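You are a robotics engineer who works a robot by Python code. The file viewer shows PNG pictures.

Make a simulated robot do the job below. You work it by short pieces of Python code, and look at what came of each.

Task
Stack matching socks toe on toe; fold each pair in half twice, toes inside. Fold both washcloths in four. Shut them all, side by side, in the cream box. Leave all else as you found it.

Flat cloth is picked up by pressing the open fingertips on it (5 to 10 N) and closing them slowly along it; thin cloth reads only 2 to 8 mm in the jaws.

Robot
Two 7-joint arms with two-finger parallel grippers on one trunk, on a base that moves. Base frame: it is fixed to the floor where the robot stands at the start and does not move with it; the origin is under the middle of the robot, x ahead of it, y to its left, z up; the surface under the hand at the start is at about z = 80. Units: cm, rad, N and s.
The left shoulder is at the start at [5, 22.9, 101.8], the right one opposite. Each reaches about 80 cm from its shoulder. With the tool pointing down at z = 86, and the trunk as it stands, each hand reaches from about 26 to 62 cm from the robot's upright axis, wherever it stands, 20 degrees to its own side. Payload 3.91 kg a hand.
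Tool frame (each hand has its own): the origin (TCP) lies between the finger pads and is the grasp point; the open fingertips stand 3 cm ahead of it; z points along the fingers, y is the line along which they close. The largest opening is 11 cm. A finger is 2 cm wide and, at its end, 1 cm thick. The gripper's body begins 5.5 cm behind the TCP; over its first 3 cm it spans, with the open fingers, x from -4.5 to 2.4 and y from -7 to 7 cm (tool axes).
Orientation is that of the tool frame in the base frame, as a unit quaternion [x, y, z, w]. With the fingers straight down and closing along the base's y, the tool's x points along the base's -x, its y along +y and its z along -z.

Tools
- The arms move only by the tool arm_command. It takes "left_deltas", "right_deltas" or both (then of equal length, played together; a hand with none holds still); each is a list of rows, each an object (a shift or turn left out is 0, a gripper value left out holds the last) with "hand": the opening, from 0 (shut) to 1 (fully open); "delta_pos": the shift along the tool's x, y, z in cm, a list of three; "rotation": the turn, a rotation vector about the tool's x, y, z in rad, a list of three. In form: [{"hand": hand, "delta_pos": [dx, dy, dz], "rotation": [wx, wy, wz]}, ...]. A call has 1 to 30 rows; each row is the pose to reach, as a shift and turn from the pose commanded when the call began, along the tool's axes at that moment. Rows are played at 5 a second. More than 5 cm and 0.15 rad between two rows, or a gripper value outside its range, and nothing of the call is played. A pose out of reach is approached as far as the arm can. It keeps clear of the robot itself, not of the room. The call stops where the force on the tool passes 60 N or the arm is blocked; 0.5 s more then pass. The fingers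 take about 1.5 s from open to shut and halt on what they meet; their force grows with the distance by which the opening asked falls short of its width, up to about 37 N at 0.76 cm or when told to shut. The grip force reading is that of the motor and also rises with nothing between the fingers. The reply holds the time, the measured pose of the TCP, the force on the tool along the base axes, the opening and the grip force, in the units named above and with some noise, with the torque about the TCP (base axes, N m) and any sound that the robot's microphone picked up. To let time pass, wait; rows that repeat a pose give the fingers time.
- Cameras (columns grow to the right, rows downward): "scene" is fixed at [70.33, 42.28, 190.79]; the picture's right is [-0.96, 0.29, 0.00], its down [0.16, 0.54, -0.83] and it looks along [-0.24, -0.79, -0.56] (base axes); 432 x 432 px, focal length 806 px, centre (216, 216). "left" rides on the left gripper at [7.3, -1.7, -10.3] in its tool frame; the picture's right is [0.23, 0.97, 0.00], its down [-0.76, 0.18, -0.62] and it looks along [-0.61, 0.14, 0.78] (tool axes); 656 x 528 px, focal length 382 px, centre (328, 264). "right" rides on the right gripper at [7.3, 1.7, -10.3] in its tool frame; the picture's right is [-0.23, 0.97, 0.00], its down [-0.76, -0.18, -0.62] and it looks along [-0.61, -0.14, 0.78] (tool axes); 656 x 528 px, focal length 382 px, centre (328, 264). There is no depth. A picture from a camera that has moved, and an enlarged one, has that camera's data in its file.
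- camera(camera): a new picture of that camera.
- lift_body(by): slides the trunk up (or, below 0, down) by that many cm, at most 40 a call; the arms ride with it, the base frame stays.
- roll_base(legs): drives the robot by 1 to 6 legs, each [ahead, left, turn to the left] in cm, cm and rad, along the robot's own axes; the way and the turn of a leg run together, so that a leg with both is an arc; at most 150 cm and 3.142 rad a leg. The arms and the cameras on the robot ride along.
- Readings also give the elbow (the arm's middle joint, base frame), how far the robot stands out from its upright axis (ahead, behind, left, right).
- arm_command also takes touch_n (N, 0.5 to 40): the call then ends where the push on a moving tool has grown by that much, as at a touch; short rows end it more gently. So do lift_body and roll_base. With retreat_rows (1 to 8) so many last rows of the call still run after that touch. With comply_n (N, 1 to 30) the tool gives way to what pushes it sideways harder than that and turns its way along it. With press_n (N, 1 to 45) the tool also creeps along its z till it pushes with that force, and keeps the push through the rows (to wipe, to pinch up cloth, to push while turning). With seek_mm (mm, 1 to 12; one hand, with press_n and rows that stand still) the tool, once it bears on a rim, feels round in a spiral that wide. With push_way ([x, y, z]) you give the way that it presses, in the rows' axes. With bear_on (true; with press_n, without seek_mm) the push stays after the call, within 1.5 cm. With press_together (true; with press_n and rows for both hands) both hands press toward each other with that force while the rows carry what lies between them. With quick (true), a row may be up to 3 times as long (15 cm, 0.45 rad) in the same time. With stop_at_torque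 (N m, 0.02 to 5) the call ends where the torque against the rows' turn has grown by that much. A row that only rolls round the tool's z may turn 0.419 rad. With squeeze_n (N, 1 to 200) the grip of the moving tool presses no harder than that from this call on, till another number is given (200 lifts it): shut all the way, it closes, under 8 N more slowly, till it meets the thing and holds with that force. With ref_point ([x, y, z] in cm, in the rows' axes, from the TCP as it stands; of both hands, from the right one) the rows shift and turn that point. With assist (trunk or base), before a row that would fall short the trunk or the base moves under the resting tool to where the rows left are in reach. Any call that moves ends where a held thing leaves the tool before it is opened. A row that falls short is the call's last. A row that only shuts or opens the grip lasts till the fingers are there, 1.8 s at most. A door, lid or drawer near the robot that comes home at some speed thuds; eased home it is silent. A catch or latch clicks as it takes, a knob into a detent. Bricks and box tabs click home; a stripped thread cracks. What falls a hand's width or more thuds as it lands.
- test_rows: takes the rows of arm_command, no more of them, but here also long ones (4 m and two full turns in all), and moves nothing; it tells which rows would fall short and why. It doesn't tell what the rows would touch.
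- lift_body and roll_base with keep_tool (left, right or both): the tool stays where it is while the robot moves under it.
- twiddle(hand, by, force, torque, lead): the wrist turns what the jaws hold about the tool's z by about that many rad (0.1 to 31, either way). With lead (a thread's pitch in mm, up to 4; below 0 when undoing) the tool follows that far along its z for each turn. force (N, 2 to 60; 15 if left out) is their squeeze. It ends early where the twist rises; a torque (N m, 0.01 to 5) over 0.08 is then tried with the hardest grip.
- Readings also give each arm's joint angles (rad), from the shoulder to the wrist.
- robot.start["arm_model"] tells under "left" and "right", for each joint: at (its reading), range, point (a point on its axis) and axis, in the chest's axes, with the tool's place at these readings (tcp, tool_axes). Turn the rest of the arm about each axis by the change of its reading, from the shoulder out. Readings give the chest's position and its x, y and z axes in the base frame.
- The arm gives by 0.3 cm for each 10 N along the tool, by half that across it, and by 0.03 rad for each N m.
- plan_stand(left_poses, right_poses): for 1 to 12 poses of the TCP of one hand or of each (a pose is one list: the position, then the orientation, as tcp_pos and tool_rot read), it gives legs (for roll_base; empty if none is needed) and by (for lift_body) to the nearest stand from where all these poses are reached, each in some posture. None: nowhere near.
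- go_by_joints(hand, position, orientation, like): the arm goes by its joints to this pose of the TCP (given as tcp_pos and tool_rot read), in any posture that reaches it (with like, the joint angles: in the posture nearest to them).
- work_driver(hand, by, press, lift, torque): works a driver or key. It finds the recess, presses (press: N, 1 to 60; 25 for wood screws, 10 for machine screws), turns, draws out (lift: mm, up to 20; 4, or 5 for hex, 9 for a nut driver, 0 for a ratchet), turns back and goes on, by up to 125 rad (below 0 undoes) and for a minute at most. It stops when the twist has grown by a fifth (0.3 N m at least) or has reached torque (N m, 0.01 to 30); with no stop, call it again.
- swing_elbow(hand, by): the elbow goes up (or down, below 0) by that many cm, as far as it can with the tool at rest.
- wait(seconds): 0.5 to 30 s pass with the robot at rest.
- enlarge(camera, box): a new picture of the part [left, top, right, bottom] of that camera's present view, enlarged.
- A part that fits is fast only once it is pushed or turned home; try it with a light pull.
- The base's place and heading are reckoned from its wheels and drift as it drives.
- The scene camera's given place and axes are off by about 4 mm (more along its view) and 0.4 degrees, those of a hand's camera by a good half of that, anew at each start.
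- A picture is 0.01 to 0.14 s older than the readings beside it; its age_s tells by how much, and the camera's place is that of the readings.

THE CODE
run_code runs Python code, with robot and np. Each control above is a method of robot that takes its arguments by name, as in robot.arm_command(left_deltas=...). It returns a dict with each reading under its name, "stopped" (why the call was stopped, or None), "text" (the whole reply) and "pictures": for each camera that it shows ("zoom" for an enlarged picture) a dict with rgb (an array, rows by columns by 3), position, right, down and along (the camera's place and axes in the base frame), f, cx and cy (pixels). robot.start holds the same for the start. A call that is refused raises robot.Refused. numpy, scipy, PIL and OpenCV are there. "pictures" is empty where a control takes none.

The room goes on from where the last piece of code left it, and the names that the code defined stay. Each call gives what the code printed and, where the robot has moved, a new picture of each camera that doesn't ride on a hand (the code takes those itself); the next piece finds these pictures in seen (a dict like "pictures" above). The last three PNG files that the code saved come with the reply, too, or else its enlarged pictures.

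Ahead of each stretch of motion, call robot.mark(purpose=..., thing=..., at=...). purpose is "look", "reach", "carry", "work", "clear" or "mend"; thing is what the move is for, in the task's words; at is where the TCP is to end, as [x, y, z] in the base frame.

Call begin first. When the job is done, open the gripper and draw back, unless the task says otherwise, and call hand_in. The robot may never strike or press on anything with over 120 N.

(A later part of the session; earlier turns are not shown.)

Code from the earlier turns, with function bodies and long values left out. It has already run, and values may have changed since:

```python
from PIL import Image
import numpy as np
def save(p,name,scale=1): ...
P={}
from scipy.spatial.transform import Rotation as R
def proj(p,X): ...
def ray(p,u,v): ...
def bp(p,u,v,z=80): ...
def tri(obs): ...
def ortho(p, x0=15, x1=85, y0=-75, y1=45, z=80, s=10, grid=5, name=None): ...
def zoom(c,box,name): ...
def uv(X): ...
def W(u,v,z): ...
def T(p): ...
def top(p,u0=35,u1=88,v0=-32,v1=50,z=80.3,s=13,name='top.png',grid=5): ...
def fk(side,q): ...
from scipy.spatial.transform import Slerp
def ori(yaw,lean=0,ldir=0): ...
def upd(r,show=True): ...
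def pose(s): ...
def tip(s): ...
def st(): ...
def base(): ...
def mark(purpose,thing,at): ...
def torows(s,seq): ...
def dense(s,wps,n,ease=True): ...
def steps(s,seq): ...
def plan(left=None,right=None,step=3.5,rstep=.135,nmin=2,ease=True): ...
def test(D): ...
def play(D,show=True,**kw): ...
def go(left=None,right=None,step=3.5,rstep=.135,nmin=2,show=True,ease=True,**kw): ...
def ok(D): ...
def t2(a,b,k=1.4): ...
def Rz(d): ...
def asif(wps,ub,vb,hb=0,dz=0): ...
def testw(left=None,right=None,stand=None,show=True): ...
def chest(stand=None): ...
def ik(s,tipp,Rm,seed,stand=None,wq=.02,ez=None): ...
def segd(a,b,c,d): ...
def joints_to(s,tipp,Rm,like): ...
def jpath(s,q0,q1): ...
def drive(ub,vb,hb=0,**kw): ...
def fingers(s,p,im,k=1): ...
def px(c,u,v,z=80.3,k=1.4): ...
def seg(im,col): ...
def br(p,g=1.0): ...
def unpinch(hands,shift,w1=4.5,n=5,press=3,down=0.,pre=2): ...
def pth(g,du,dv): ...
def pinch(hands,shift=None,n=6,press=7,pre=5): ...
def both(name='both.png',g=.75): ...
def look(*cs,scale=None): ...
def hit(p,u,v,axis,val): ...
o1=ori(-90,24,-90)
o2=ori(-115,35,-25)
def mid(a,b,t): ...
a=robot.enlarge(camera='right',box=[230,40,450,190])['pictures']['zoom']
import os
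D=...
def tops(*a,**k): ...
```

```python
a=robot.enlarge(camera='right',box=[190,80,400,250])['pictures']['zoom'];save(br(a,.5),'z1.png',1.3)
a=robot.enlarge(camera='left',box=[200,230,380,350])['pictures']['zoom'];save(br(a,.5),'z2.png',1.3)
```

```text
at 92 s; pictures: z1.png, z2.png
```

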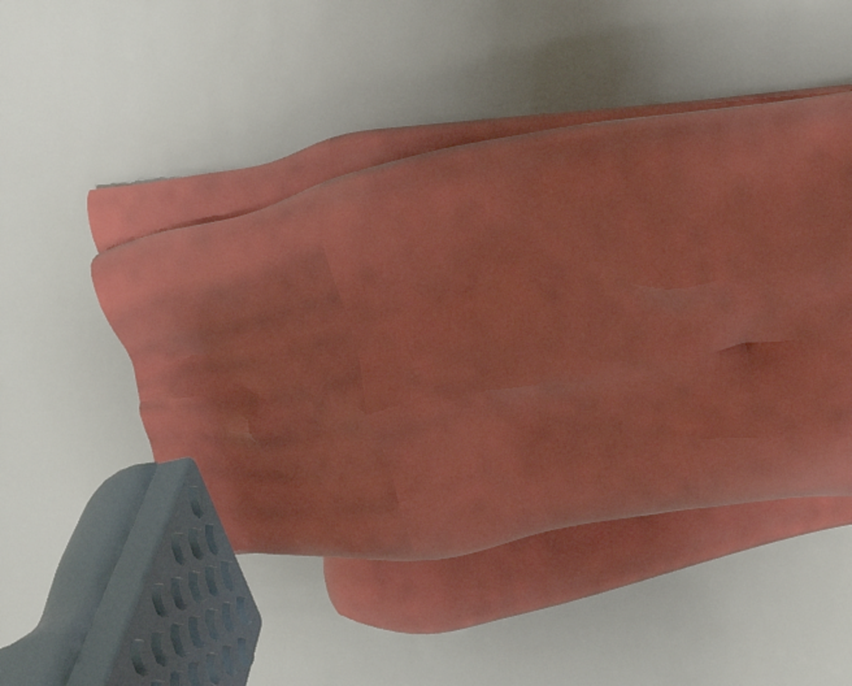

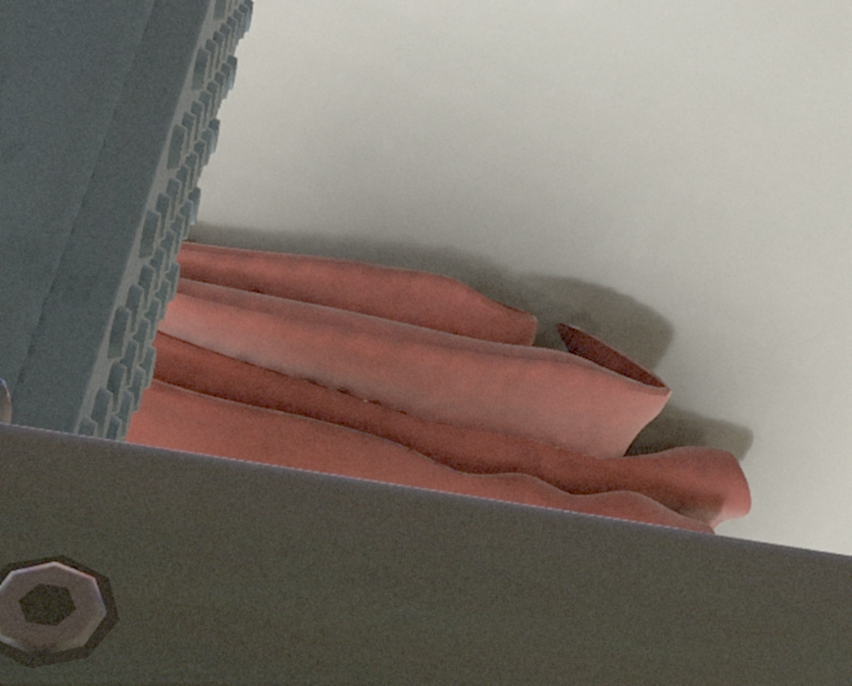

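```python
os.remove('/tmp/t.png')
def tops(*a,cs=('left','right'),**k):
    ims=[]
    for c in cs:
        top(br(P[c],.7),*a,name='/tmp/t.bmp',**k);ims.append(np.array(Image.open('/tmp/t.bmp')))
    Image.fromarray(np.hstack(ims)).save('t.png')
mark('reach','red pair of socks',[58.2,8.4,83.8])
D=plan(right=[([58.2,8.2,86],ori(88),6.5),([58.2,8.4,81.8],ori(88),6.5)])
if ok(D):
    play(D,show=False)
    r=robot.arm_command(right_deltas=[{}]*6,press_n=7);upd(r)
    mark('work','red pair of socks',[58.2,8.4,83.8])
    pinch(['right'],pre=1)
    look('left','right',scale=1.3)
```

```text
4 rows; every row is in reach
t 95.0 stopped None
  left tcp [60.46 23.97 92.01] tip [60.46 23.98 89.01] z [ 0.  0. -1.] y [1. 0. 0.] F [0.1  0.02 0.1 ] w 5.53 g 0.0 
      q [ 2.2   0.81 -2.1   1.82  1.97 -1.43 -0.69] elb [ 40.09  45.77 114.4 ]
  right tcp [58.18  8.53 84.08] tip [58.19  8.53 81.08] z [ 0.  0. -1.] y [-1.    0.03 -0.  ] F [ 0.13 -0.59  6.1 ] w 6.47 g 0.2 
      q [ 1.71  0.04 -1.7   1.47  1.72 -1.46 -0.14] elb [ 51.23 -20.6  105.92]
t 98.5 stopped None
  left tcp [60.55 23.96 92.06] tip [60.56 23.97 89.06] z [ 0.  0. -1.] y [1. 0. 0.] F [ 0.16 -0.27  0.  ] w 5.53 g 0.1 
      q [ 2.2   0.8  -2.1   1.82  1.97 -1.43 -0.69] elb [ 40.09  45.77 114.4 ]
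  right tcp [58.22  8.5  84.11] tip [58.22  8.51 81.11] z [ 0.  0. -1.] y [-1.    0.03 -0.  ] F [0.3  0.48 8.4 ] w 1.04 g 35.9 
      q [ 1.71  0.04 -1.7   1.47  1.72 -1.47 -0.14] elb [ 51.23 -20.6  105.92]
at 98 s; pictures: scene, left.png, right.png
```

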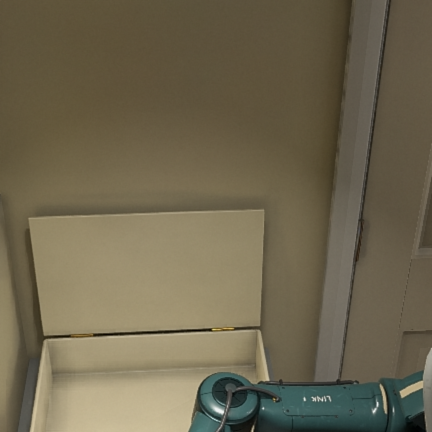

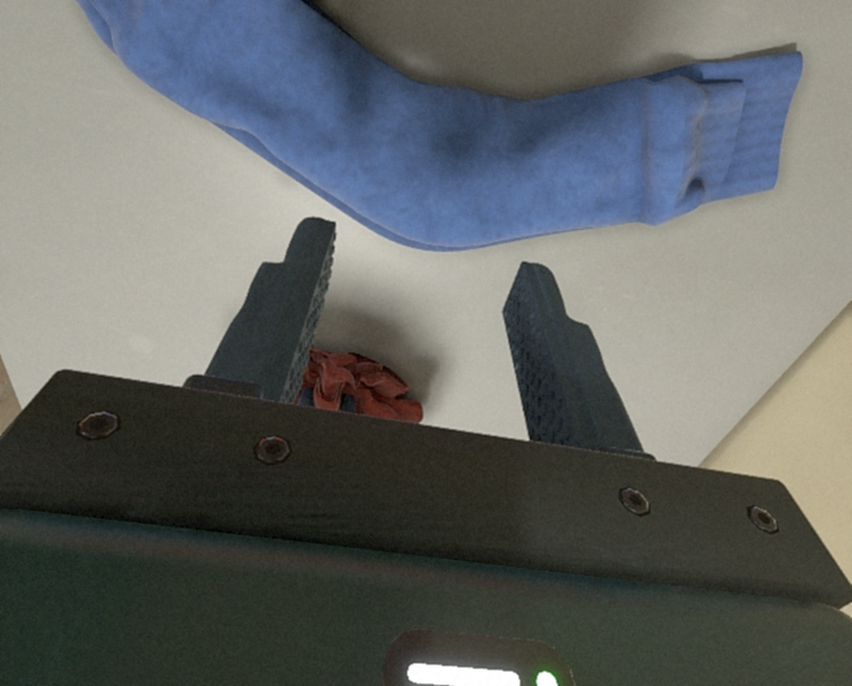

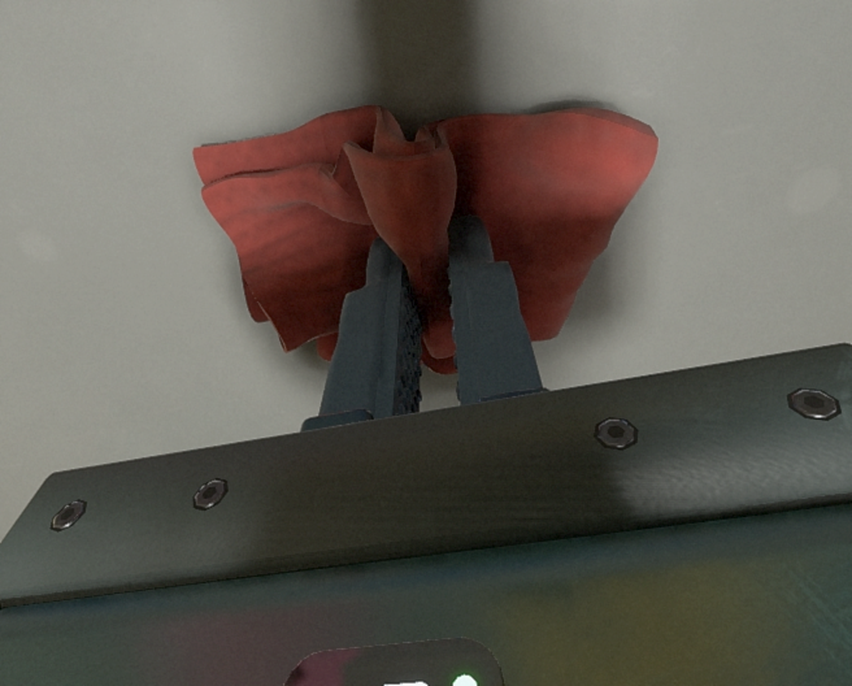

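```python
a=robot.enlarge(camera='left',box=[220,245,340,335])['pictures']['zoom'];save(br(a,.5),'z0.png',1.2)
g=tip('right').copy()
mark('work','red pair of socks',g+[0,0,12])
go(right=[(g+[0,0,9],None,0)],left=[([60.5,25,90],ori(-90,22,-90),5.5)],step=1.5)
look('left','right',scale=1.3)
```

```text
t 100.4 stopped None
  left tcp [60.56 26.19 92.79] tip [60.55 25.07 90.01] z [-0.   -0.37 -0.93] y [ 1. -0. -0.] F [ 0.13  0.34 -0.1 ] w 5.53 g 0.0 
      q [ 2.13  1.05 -2.02  1.78  2.15 -1.33 -0.93] elb [ 36.12  50.63 110.11]
  right tcp [58.22  8.45 92.72] tip [58.22  8.45 89.72] z [-0. -0. -1.] y [-1.    0.03  0.  ] F [ 0.61  0.03 -0.6 ] w 1.03 g 35.4 
      q [ 1.84  0.04 -1.59  1.42  1.84 -1.61 -0.17] elb [ 50.38 -20.48 110.11]
at 101 s; pictures: scene, z0.png, left.png, right.png
```

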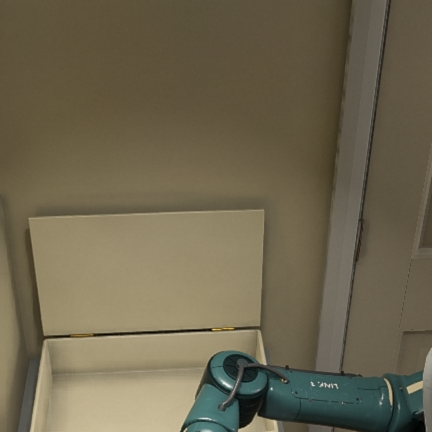

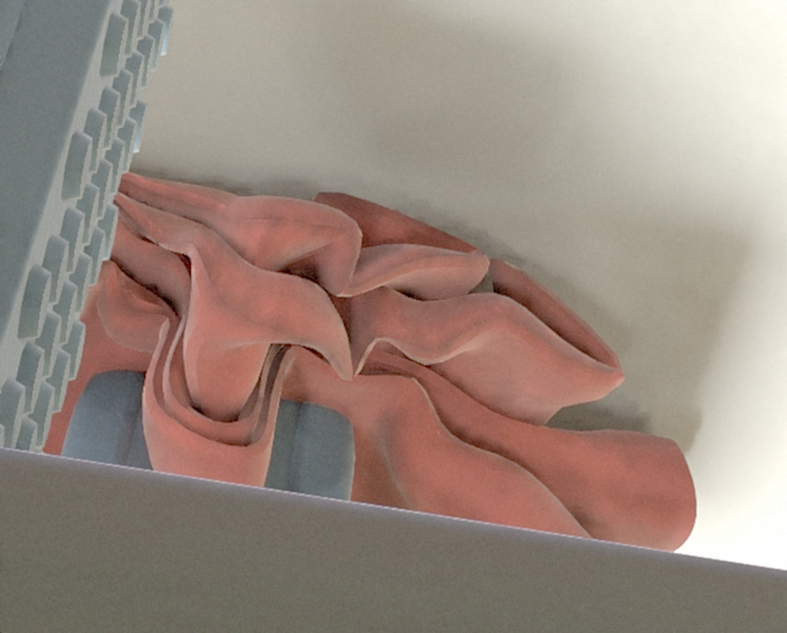

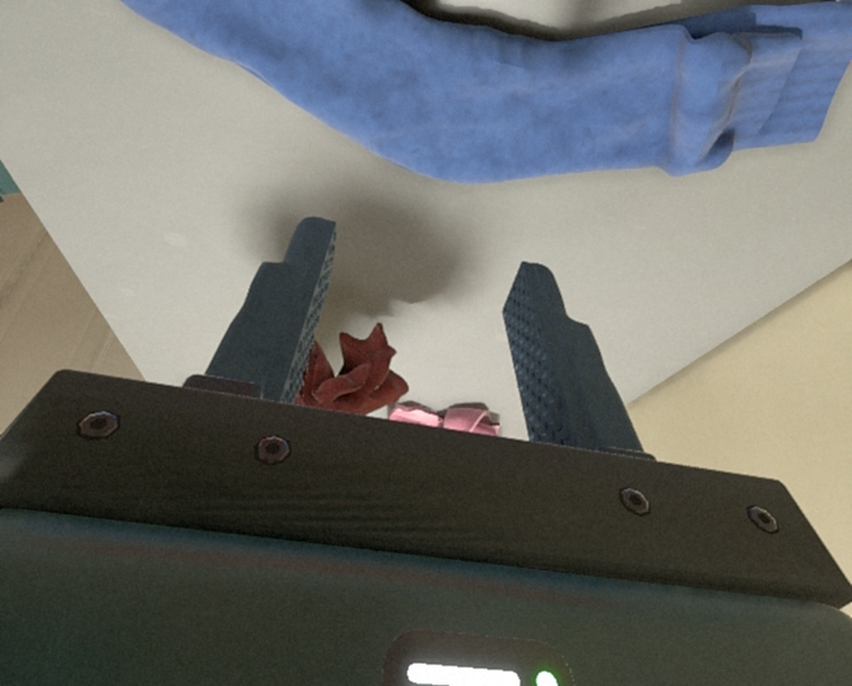

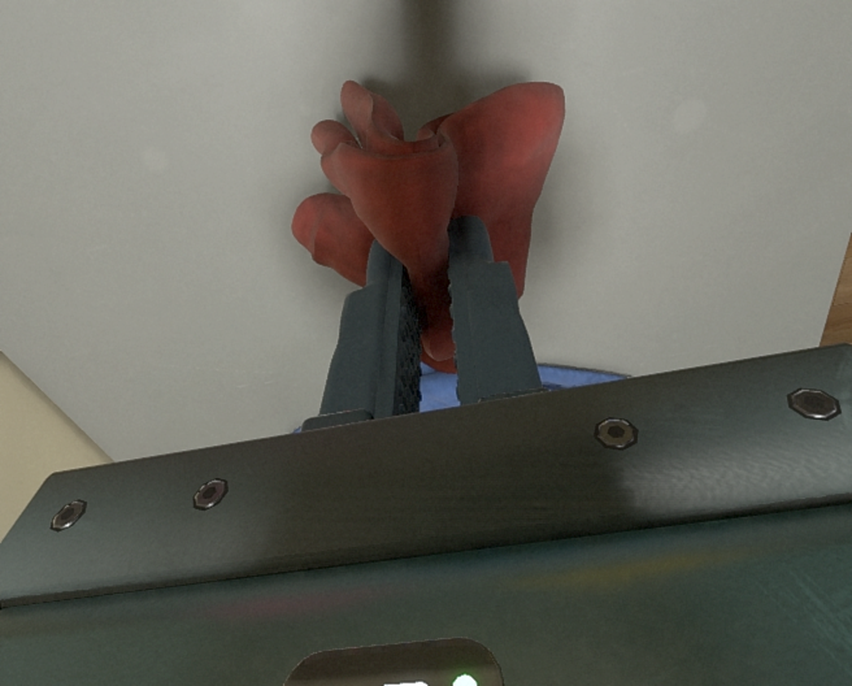

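```python
a=robot.enlarge(camera='left',box=[220,230,340,330])['pictures']['zoom'];save(br(a,.45),'z0.png',1.2)
a=robot.enlarge(camera='right',box=[200,40,460,300])['pictures']['zoom'];save(br(a,.45),'z1.png',1.2)
print(hit(P['left'],380/1.3,323/1.3,1,10),hit(P['left'],408/1.3,388/1.3,1,10))
```

```text
[60.08 10.   83.05] [62.34 10.   87.16]
at 101 s; pictures: z0.png, z1.png
```

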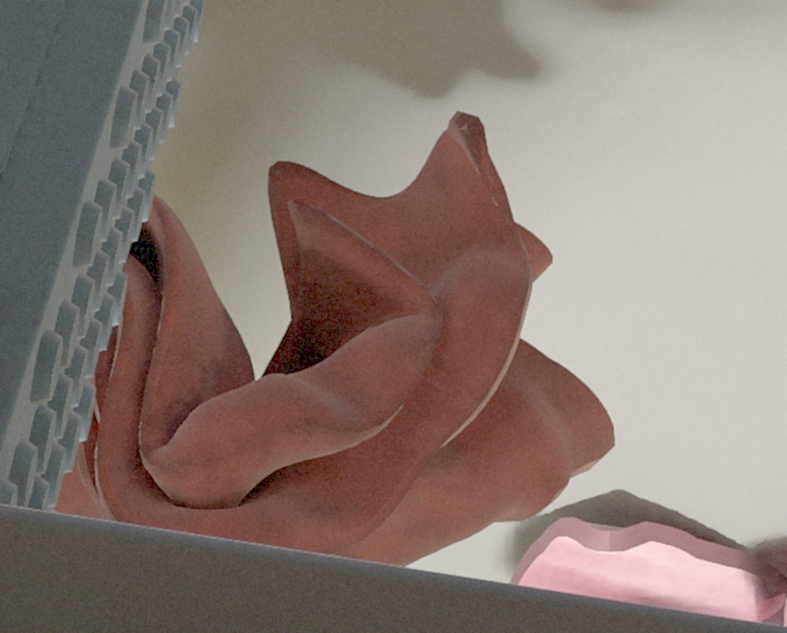

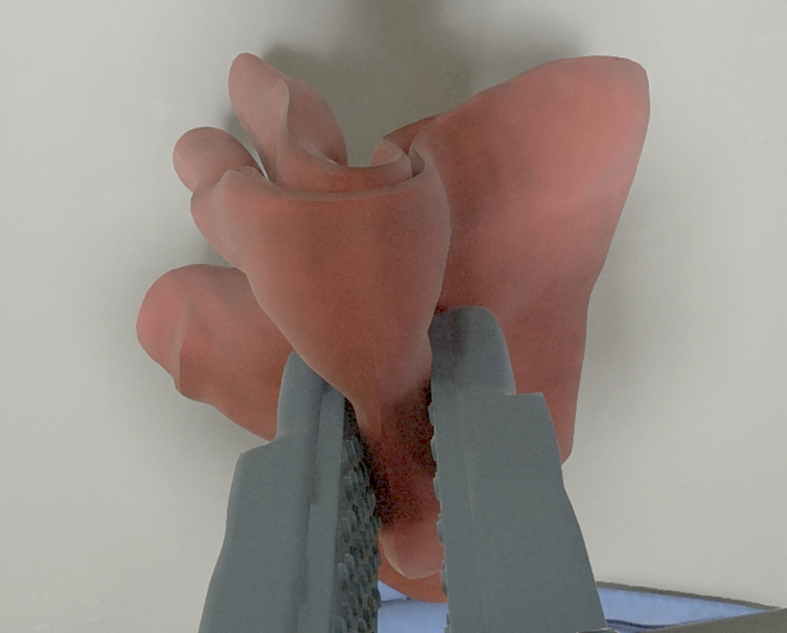

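```python
mark('carry','red pair of socks',[63,-46,99])
D=plan(right=[([58.5,3,96],ori(65)),([60,-20,98],ori(-10)),([63,-40,97.5],ori(-75)),([63,-45,97],ori(-90))],left=[([60.4,24,87],ori(-90),5.5)])
if ok(D):
    play(D)
    look('right',scale=1.3)
    top(br(P['right'],.9),38,86,-62,-26,z=80.4,s=16,name='t.png',grid=2)
```

```text
29 rows; every row is in reach
t 107.2 stopped None
  left tcp [60.39 23.95 89.95] tip [60.4  23.94 86.95] z [ 0. -0. -1.] y [ 1. -0.  0.] F [0.44 0.31 0.1 ] w 5.53 g 0.0 
      q [ 2.17  0.81 -2.12  1.84  1.94 -1.38 -0.68] elb [ 40.35  45.96 113.79]
  right tcp [ 62.95 -45.05  99.78] tip [ 62.95 -45.04  96.78] z [-0.    0.01 -1.  ] y [ 1. -0. -0.] F [ 0.2   0.04 -0.2 ] w 0.98 g 33.7 
      q [ 2.15  1.07 -1.89  1.25  1.77 -1.84  1.72] elb [ 34.22 -47.41 110.3 ]
at 107 s; pictures: scene, right.png, t.png
```

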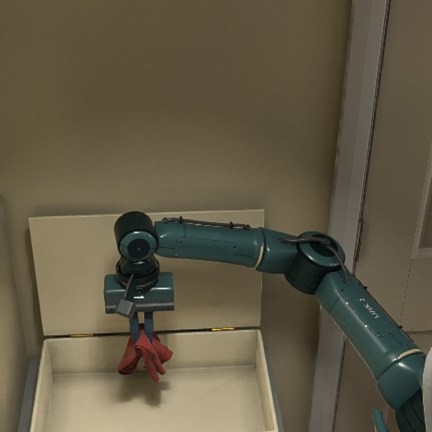

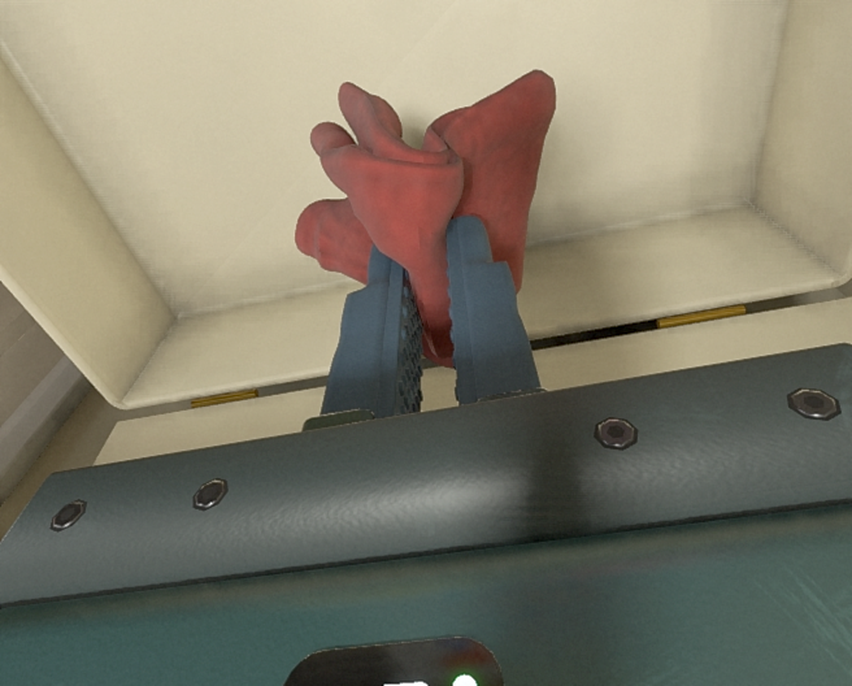

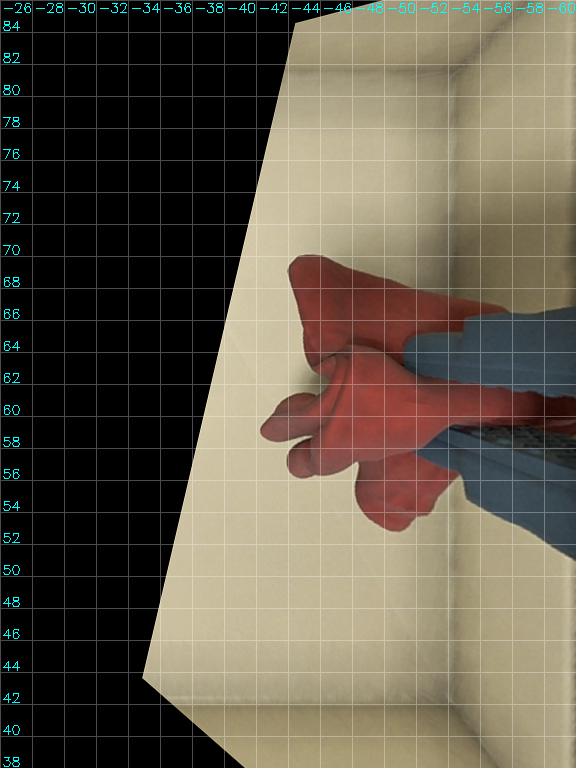

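```python
a=robot.enlarge(camera='scene',box=[100,310,190,400])['pictures']['zoom'];save(br(a,.6),'z0.png',1.8)
print(uv(bp(P['right'],178/1.3,316/1.3,80.4)),uv(bp(P['right'],750/1.3,203/1.3,80.4)),uv(bp(P['right'],122/1.3,406/1.3,87)),uv(bp(P['right'],845/1.3,282/1.3,87)))
print(hit(seen['scene'],157,382,1,-45),hit(seen['scene'],120,373,1,-43),hit(seen['scene'],173,353,1,-45))
```

```text
[ 42.1  -54.12  80.4 ] [ 81.35 -54.39  80.4 ] [ 39.65 -56.23  87.  ] [ 83.35 -56.58  87.  ]
[ 61.96 -45.    86.99] [ 68.1  -43.    91.66] [ 58.94 -45.    93.74]
at 107 s; pictures: z0.png
```

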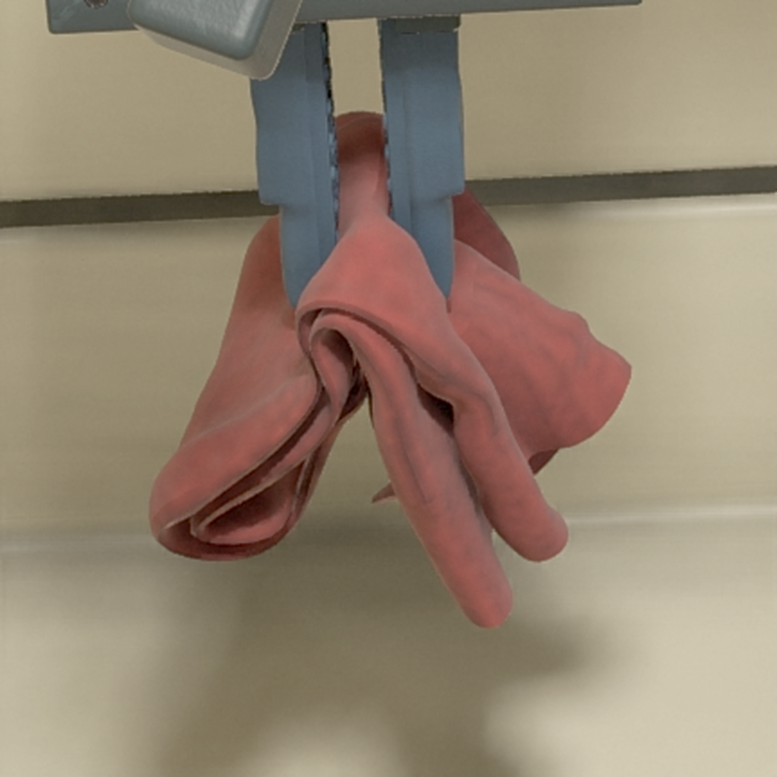

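```python
o3=ori(-90,48,0)
mark('carry','red pair of socks',[57.8,-48.2,84.9])
D=plan(right=[([67,-47.5,92],mid(ori(-90),o3,.8)),([67,-48.2,87.5],o3),([64.5,-48.2,84.8],o3)],step=2.2)
D2=None
if ok(D) and testw(right=[([67,-48.2,87.5],o3),([60,-48.2,82.8],o3),([56,-48.2,84],ori(-90,30,0))]):
    play(D,show=False)
    go(right=[([62,-48.2,83.5],o3),([60,-48.2,82.9],o3)],step=1,touch_n=6)
    look('right',scale=1.2)
    a=robot.enlarge(camera='scene',box=[100,330,230,432])['pictures']['zoom'];save(br(a,.6),'z0.png',1.8)
```

```text
15 rows; every row is in reach
None every row is in reach
t 113.6 stopped None
  left tcp [60.4  23.95 90.03] tip [60.42 23.97 87.03] z [ 0.01  0.01 -1.  ] y [ 1. -0.  0.] F [0.2  0.04 0.  ] w 5.53 g 0.0 
      q [ 2.18  0.81 -2.12  1.84  1.94 -1.39 -0.67] elb [ 40.36  45.85 113.81]
  right tcp [ 57.76 -48.26  85.01] tip [ 60.   -48.25  83.01] z [ 0.75  0.   -0.67] y [ 0.67 -0.    0.75] F [1.44 0.43 1.2 ] w 0.97 g 33.2 
      q [ 1.95  1.87 -2.    2.01  1.27 -0.73  1.81] elb [ 13.61 -51.05  98.29]
at 114 s; pictures: scene, right.png, z0.png
```

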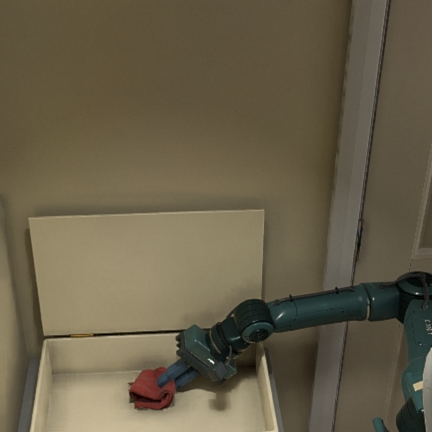

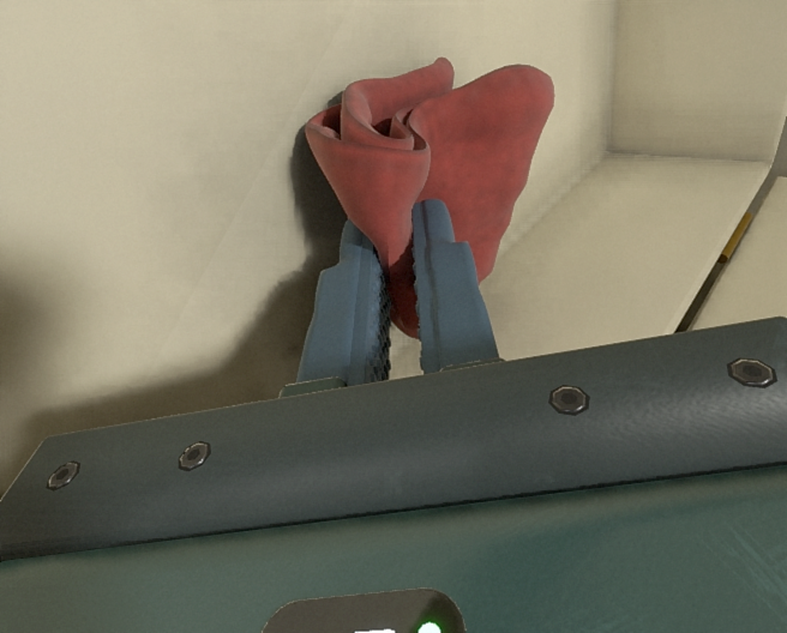

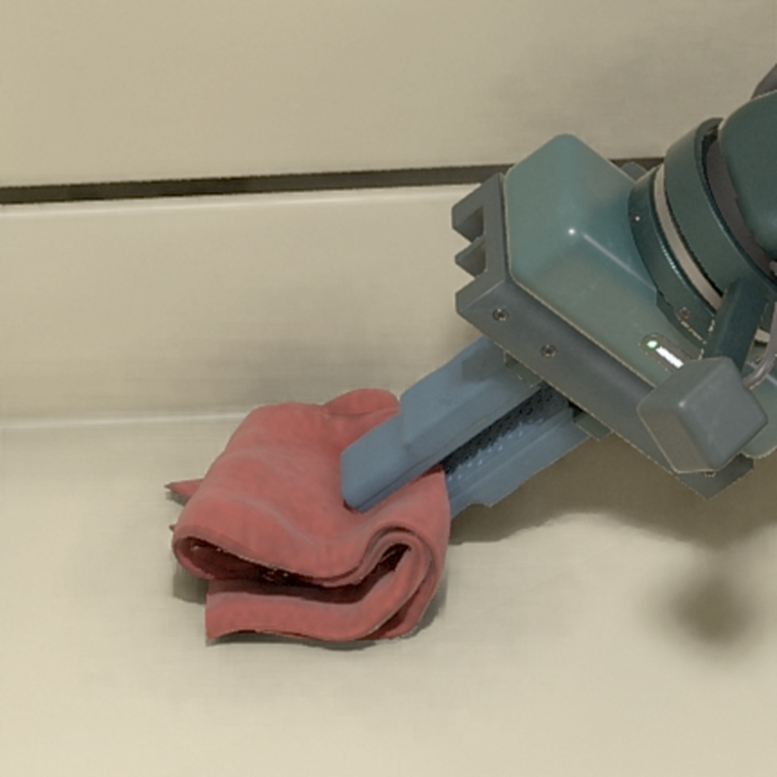

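```python
mark('clear','red pair of socks',[55,-47,95])
go(right=[([60,-48.2,83.0],o3,3.2)],nmin=4,show=False)
D=plan(right=[([56.5,-48.2,84.2],ori(-90,40,0),3.2),([55,-48,87.5],ori(-90,22,0),3.2),([57,-43,94],ori(-90,5,0),6.5)],step=2.2)
if ok(D):
    play(D)
    look('right',scale=1.2)
    a=robot.enlarge(camera='scene',box=[110,345,200,432])['pictures']['zoom'];save(br(a,.6),'z0.png',1.8)
    top(br(P['right'],.7),50,76,-58,-36,z=82,s=28,name='t.png',grid=2)
```

```text
12 rows; every row is in reach
t 118.4 stopped None
  left tcp [60.39 23.92 89.98] tip [60.4  23.95 86.98] z [ 0.    0.01 -1.  ] y [ 1. -0.  0.] F [ 0.08  0.12 -0.1 ] w 5.53 g 0.0 
      q [ 2.17  0.81 -2.12  1.84  1.93 -1.39 -0.67] elb [ 40.38  45.86 113.91]
  right tcp [ 56.76 -43.01  97.01] tip [ 57.01 -43.    94.02] z [ 0.08  0.   -1.  ] y [1.   0.   0.08] F [ 0.49  0.11 -0.2 ] w 6.47 g 0.0 
      q [ 2.05  1.35 -1.68  1.69  1.7  -1.83  1.91] elb [ 28.01 -50.86 105.69]
at 118 s; pictures: scene, right.png, z0.png, t.png
```

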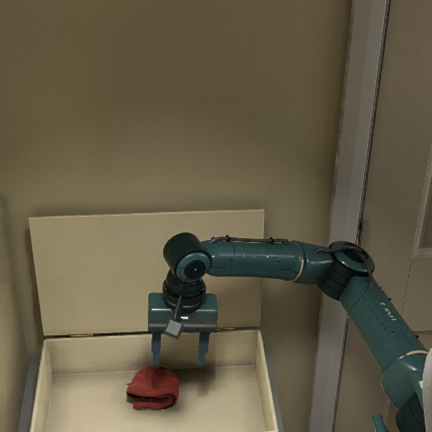

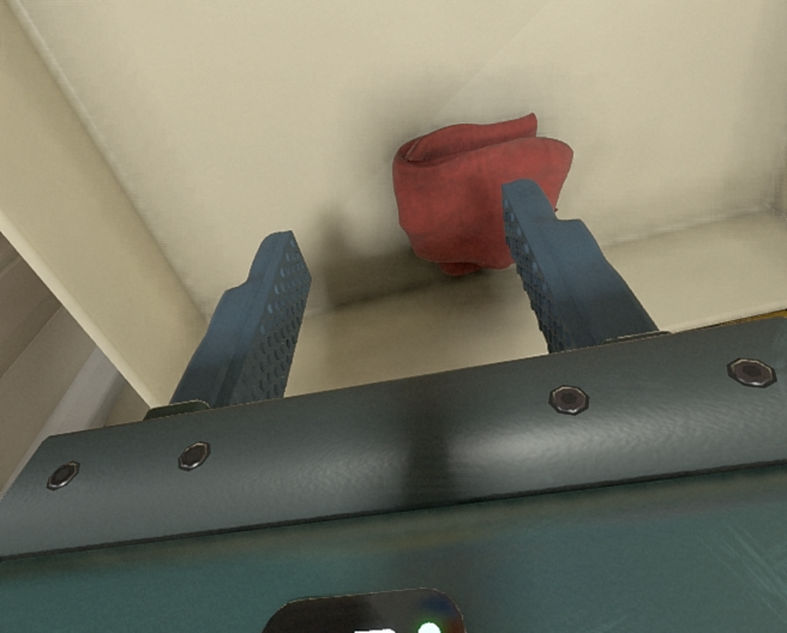

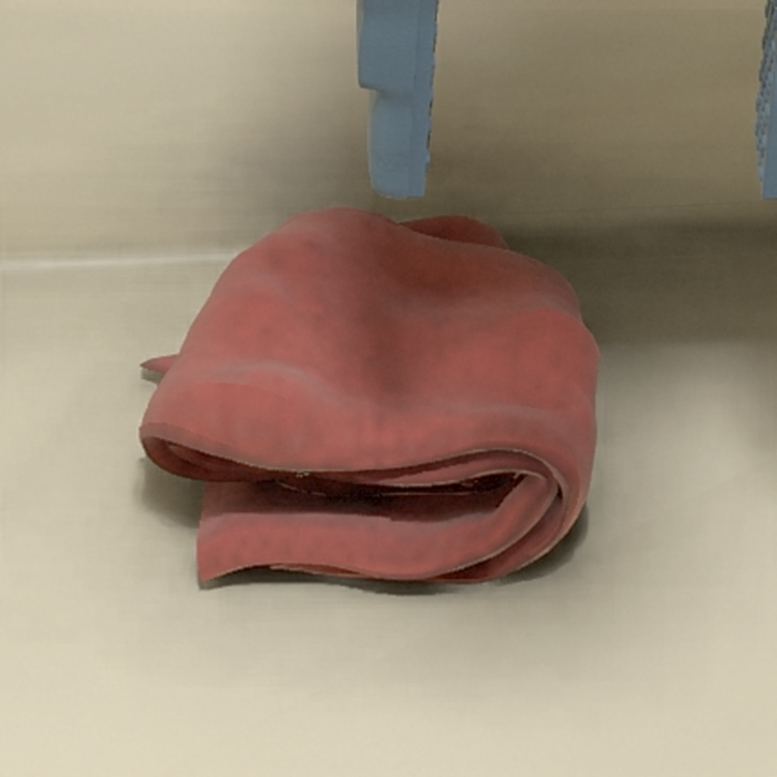

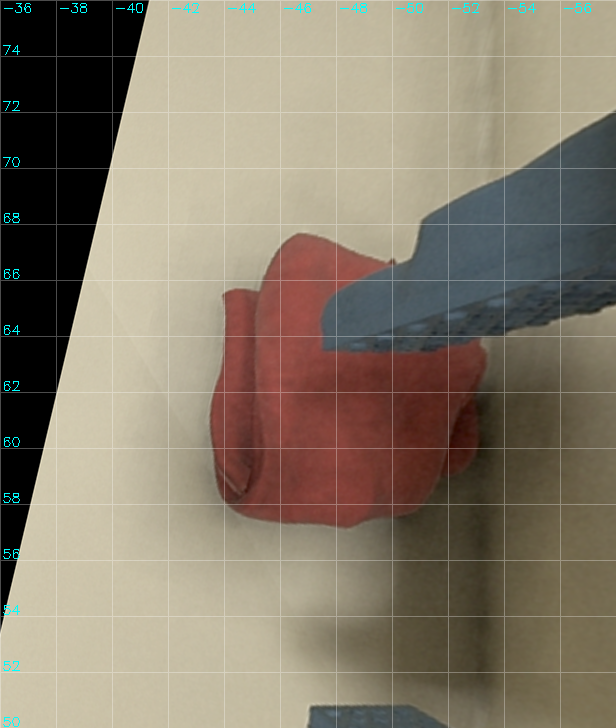

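```python
mark('reach','blue pair of socks',[60.4,23.8,83.4])
D=plan(left=[([60.4,23.8,81.2],ori(-90),5.5)],right=[([58,-30,97],ori(-10),9),([58,-12,96],ori(88,38,88),9)])
if ok(D):
    play(D,show=False)
    r=robot.arm_command(left_deltas=[{}]*5,press_n=7);upd(r,False)
    mark('work','blue pair of socks',[60.4,23.8,83.4])
    pinch(['left'],pre=1)
    both()
```

```text
30 rows; every row is in reach
t 134.3 stopped None
  left tcp [60.39 23.77 83.27] tip [60.41 23.75 80.27] z [ 0.01 -0.01 -1.  ] y [1.   0.   0.01] F [ 0.72 -0.45  7.3 ] w 0.7 g 13.6 
      q [ 2.05  0.81 -2.17  1.87  1.82 -1.24 -0.63] elb [ 41.79  45.86 111.28]
  right tcp [ 57.91 -13.81  98.27] tip [ 57.98 -11.97  95.9 ] z [ 0.02  0.61 -0.79] y [-1.    0.04 -0.  ] F [ 1.15 -0.56  0.2 ] w 8.98 g 0.1 
      q [ 1.69  1.02 -1.35  1.89  2.13 -1.32 -0.64] elb [ 37.89 -46.48 104.39]
at 134 s; pictures: scene, both.png
```

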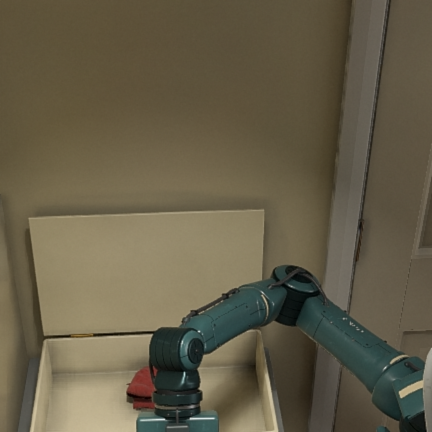

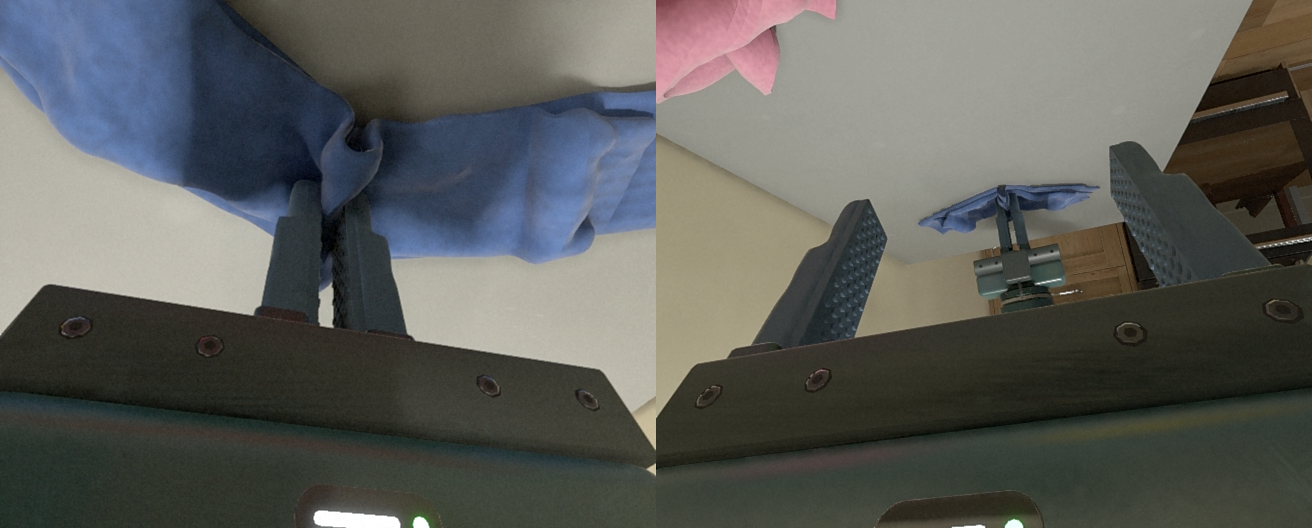

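```python
g=tip('left').copy()
mark('work','blue pair of socks',[73,10,101])
o1b=ori(-90,24,-90)
D=plan(left=[(g+[0,.3,4],ori(-90),0),(g+[0,2,11],ori(-90,12,-90),0),(g+[1,1,18],o1b,0),([68,15,98.5],o1b),([73,8,97.5],o1b)],step=2.2)
if ok(D):
    play(D)
    look('left','right',scale=1.2)
    q=proj(T(P['right']),np.array([73,8,89]));print(q)
    a=robot.enlarge(camera='right',box=[int(q[0]-100),int(q[1]-110),int(q[0]+100),int(q[1]+100)])['pictures']['zoom'];save(br(a,.6),'z1.png',1.3)
```

```text
26 rows; every row is in reach
t 140.0 stopped None
  left tcp [73.1   9.27 99.77] tip [73.08  8.06 97.02] z [-0.   -0.4  -0.92] y [ 1.    0.   -0.01] F [-0.01  0.51 -0.3 ] w 0.7 g 13.0 
      q [ 2.01  0.35 -1.89  1.03  2.34 -1.41 -0.94] elb [ 48.23  33.37 114.  ]
  right tcp [ 57.93 -13.79  98.26] tip [ 58.01 -11.95  95.89] z [ 0.02  0.61 -0.79] y [-1.    0.04 -0.  ] F [ 1.5  -0.28  0.  ] w 8.98 g 0.1 
      q [ 1.69  1.02 -1.35  1.89  2.13 -1.32 -0.64] elb [ 37.91 -46.48 104.48]
[217.92 243.78]
at 141 s; pictures: scene, left.png, right.png, z1.png
```

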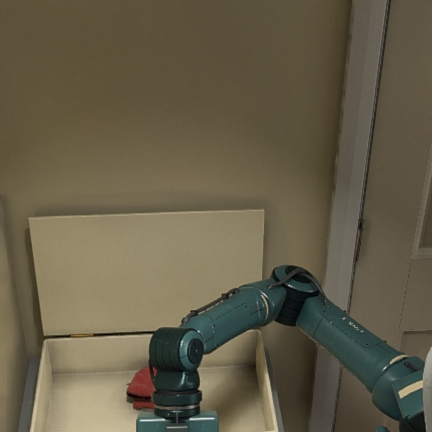

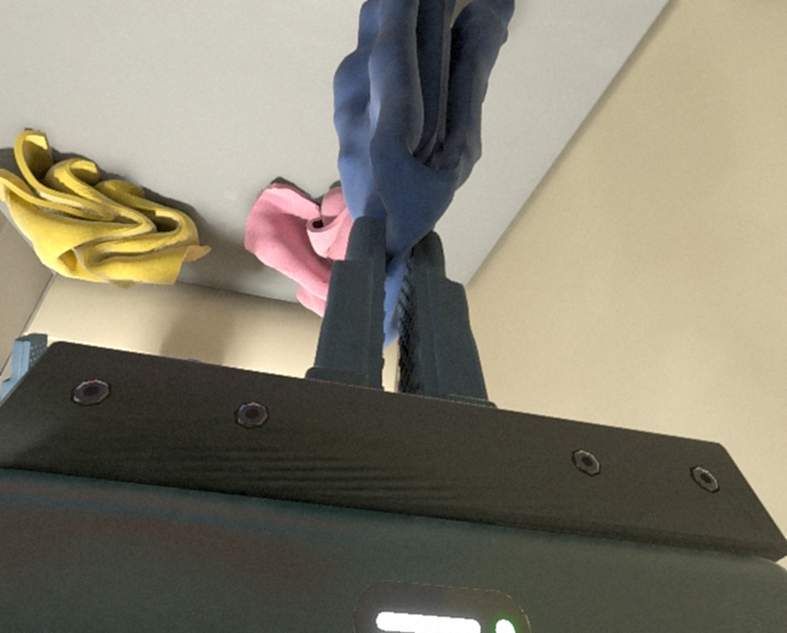

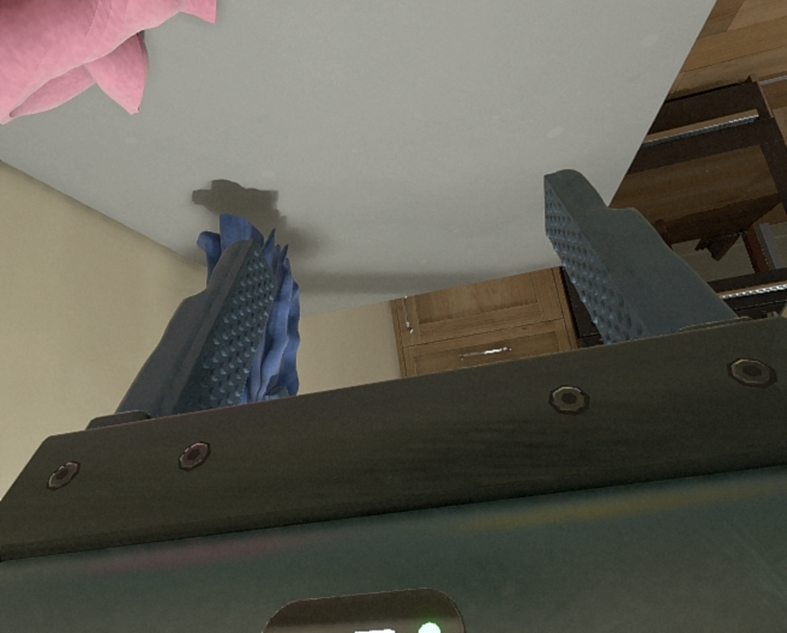

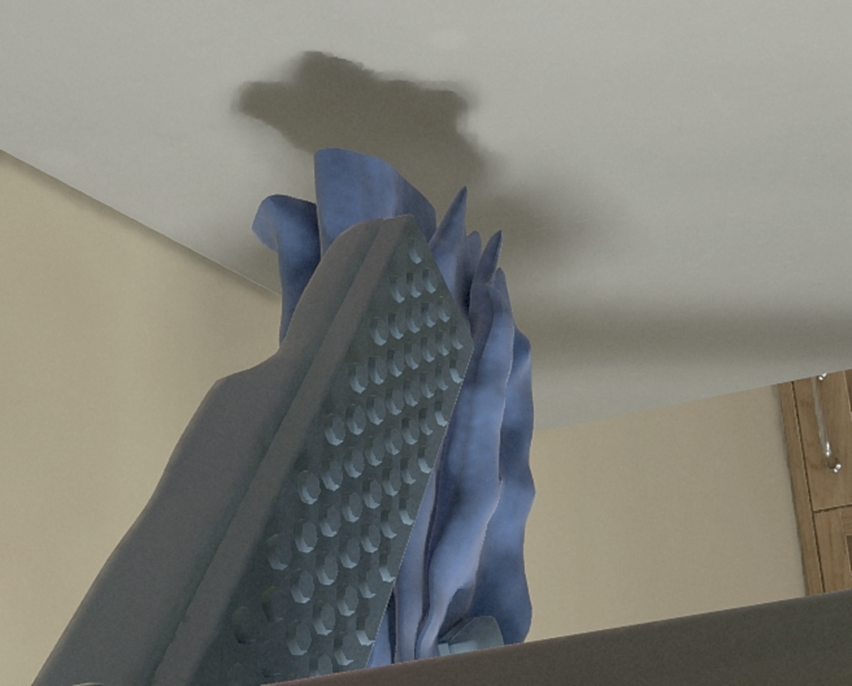

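```python
mark('carry','blue pair of socks',[52,8.8,84.8])
D=plan(left=[([73,8,95],mid(o1,o2,.3)),([68.5,8,93.3],mid(o1,o2,.5)),([64,8,91.3],mid(o1,o2,.6)),([58.5,8,86.5],mid(o1,o2,.8)),([53.2,8,82.3],o2)],step=1.6)
if ok(D):
    play(D,show=False)
    both('b0.png')
    mark('clear','blue pair of socks',[50,24,96])
    go(left=[([52.9,8.2,82.4],o2,3.6)],nmin=3,show=False)
    go(left=[([49.6,9.5,82.6],ori(-112,15,-25),4),([48.8,11,88],ori(-105,5,-25),5.5)],step=2,show=False)
    D=plan(left=[([53,19,91],ori(-95,15,-90),9),([58.5,25,91],ori(-90,32,-90),9)],right=[([58,-3,95],ori(90,18,90),6.5),([59,5,91],ori(90),6.5)])
    mark('reach','blue pair of socks',[59,5,94])
    if ok(D): play(D)
    both()
    tops(44,74,-2,20,z=81.5,s=26,grid=2)
```

```text
30 rows; every row is in reach
7 rows; every row is in reach
t 152.6 stopped None
  left tcp [58.52 26.65 93.4 ] tip [58.53 25.05 90.86] z [ 0.   -0.53 -0.85] y [ 1.    0.01 -0.  ] F [-0.16  0.27  0.2 ] w 8.99 g 0.0 
      q [ 2.21  1.17 -2.12  1.84  2.29 -1.25 -1.03] elb [ 32.9   52.57 109.32]
  right tcp [58.94  4.96 93.97] tip [58.92  4.95 90.97] z [-0.01 -0.   -1.  ] y [-1.   -0.    0.01] F [-0.05 -0.22  0.1 ] w 6.47 g 0.1 
      q [ 1.89  0.14 -1.61  1.48  1.88 -1.61 -0.25] elb [ 49.86 -23.69 111.29]
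at 153 s; pictures: scene, b0.png, both.png, t.png
```

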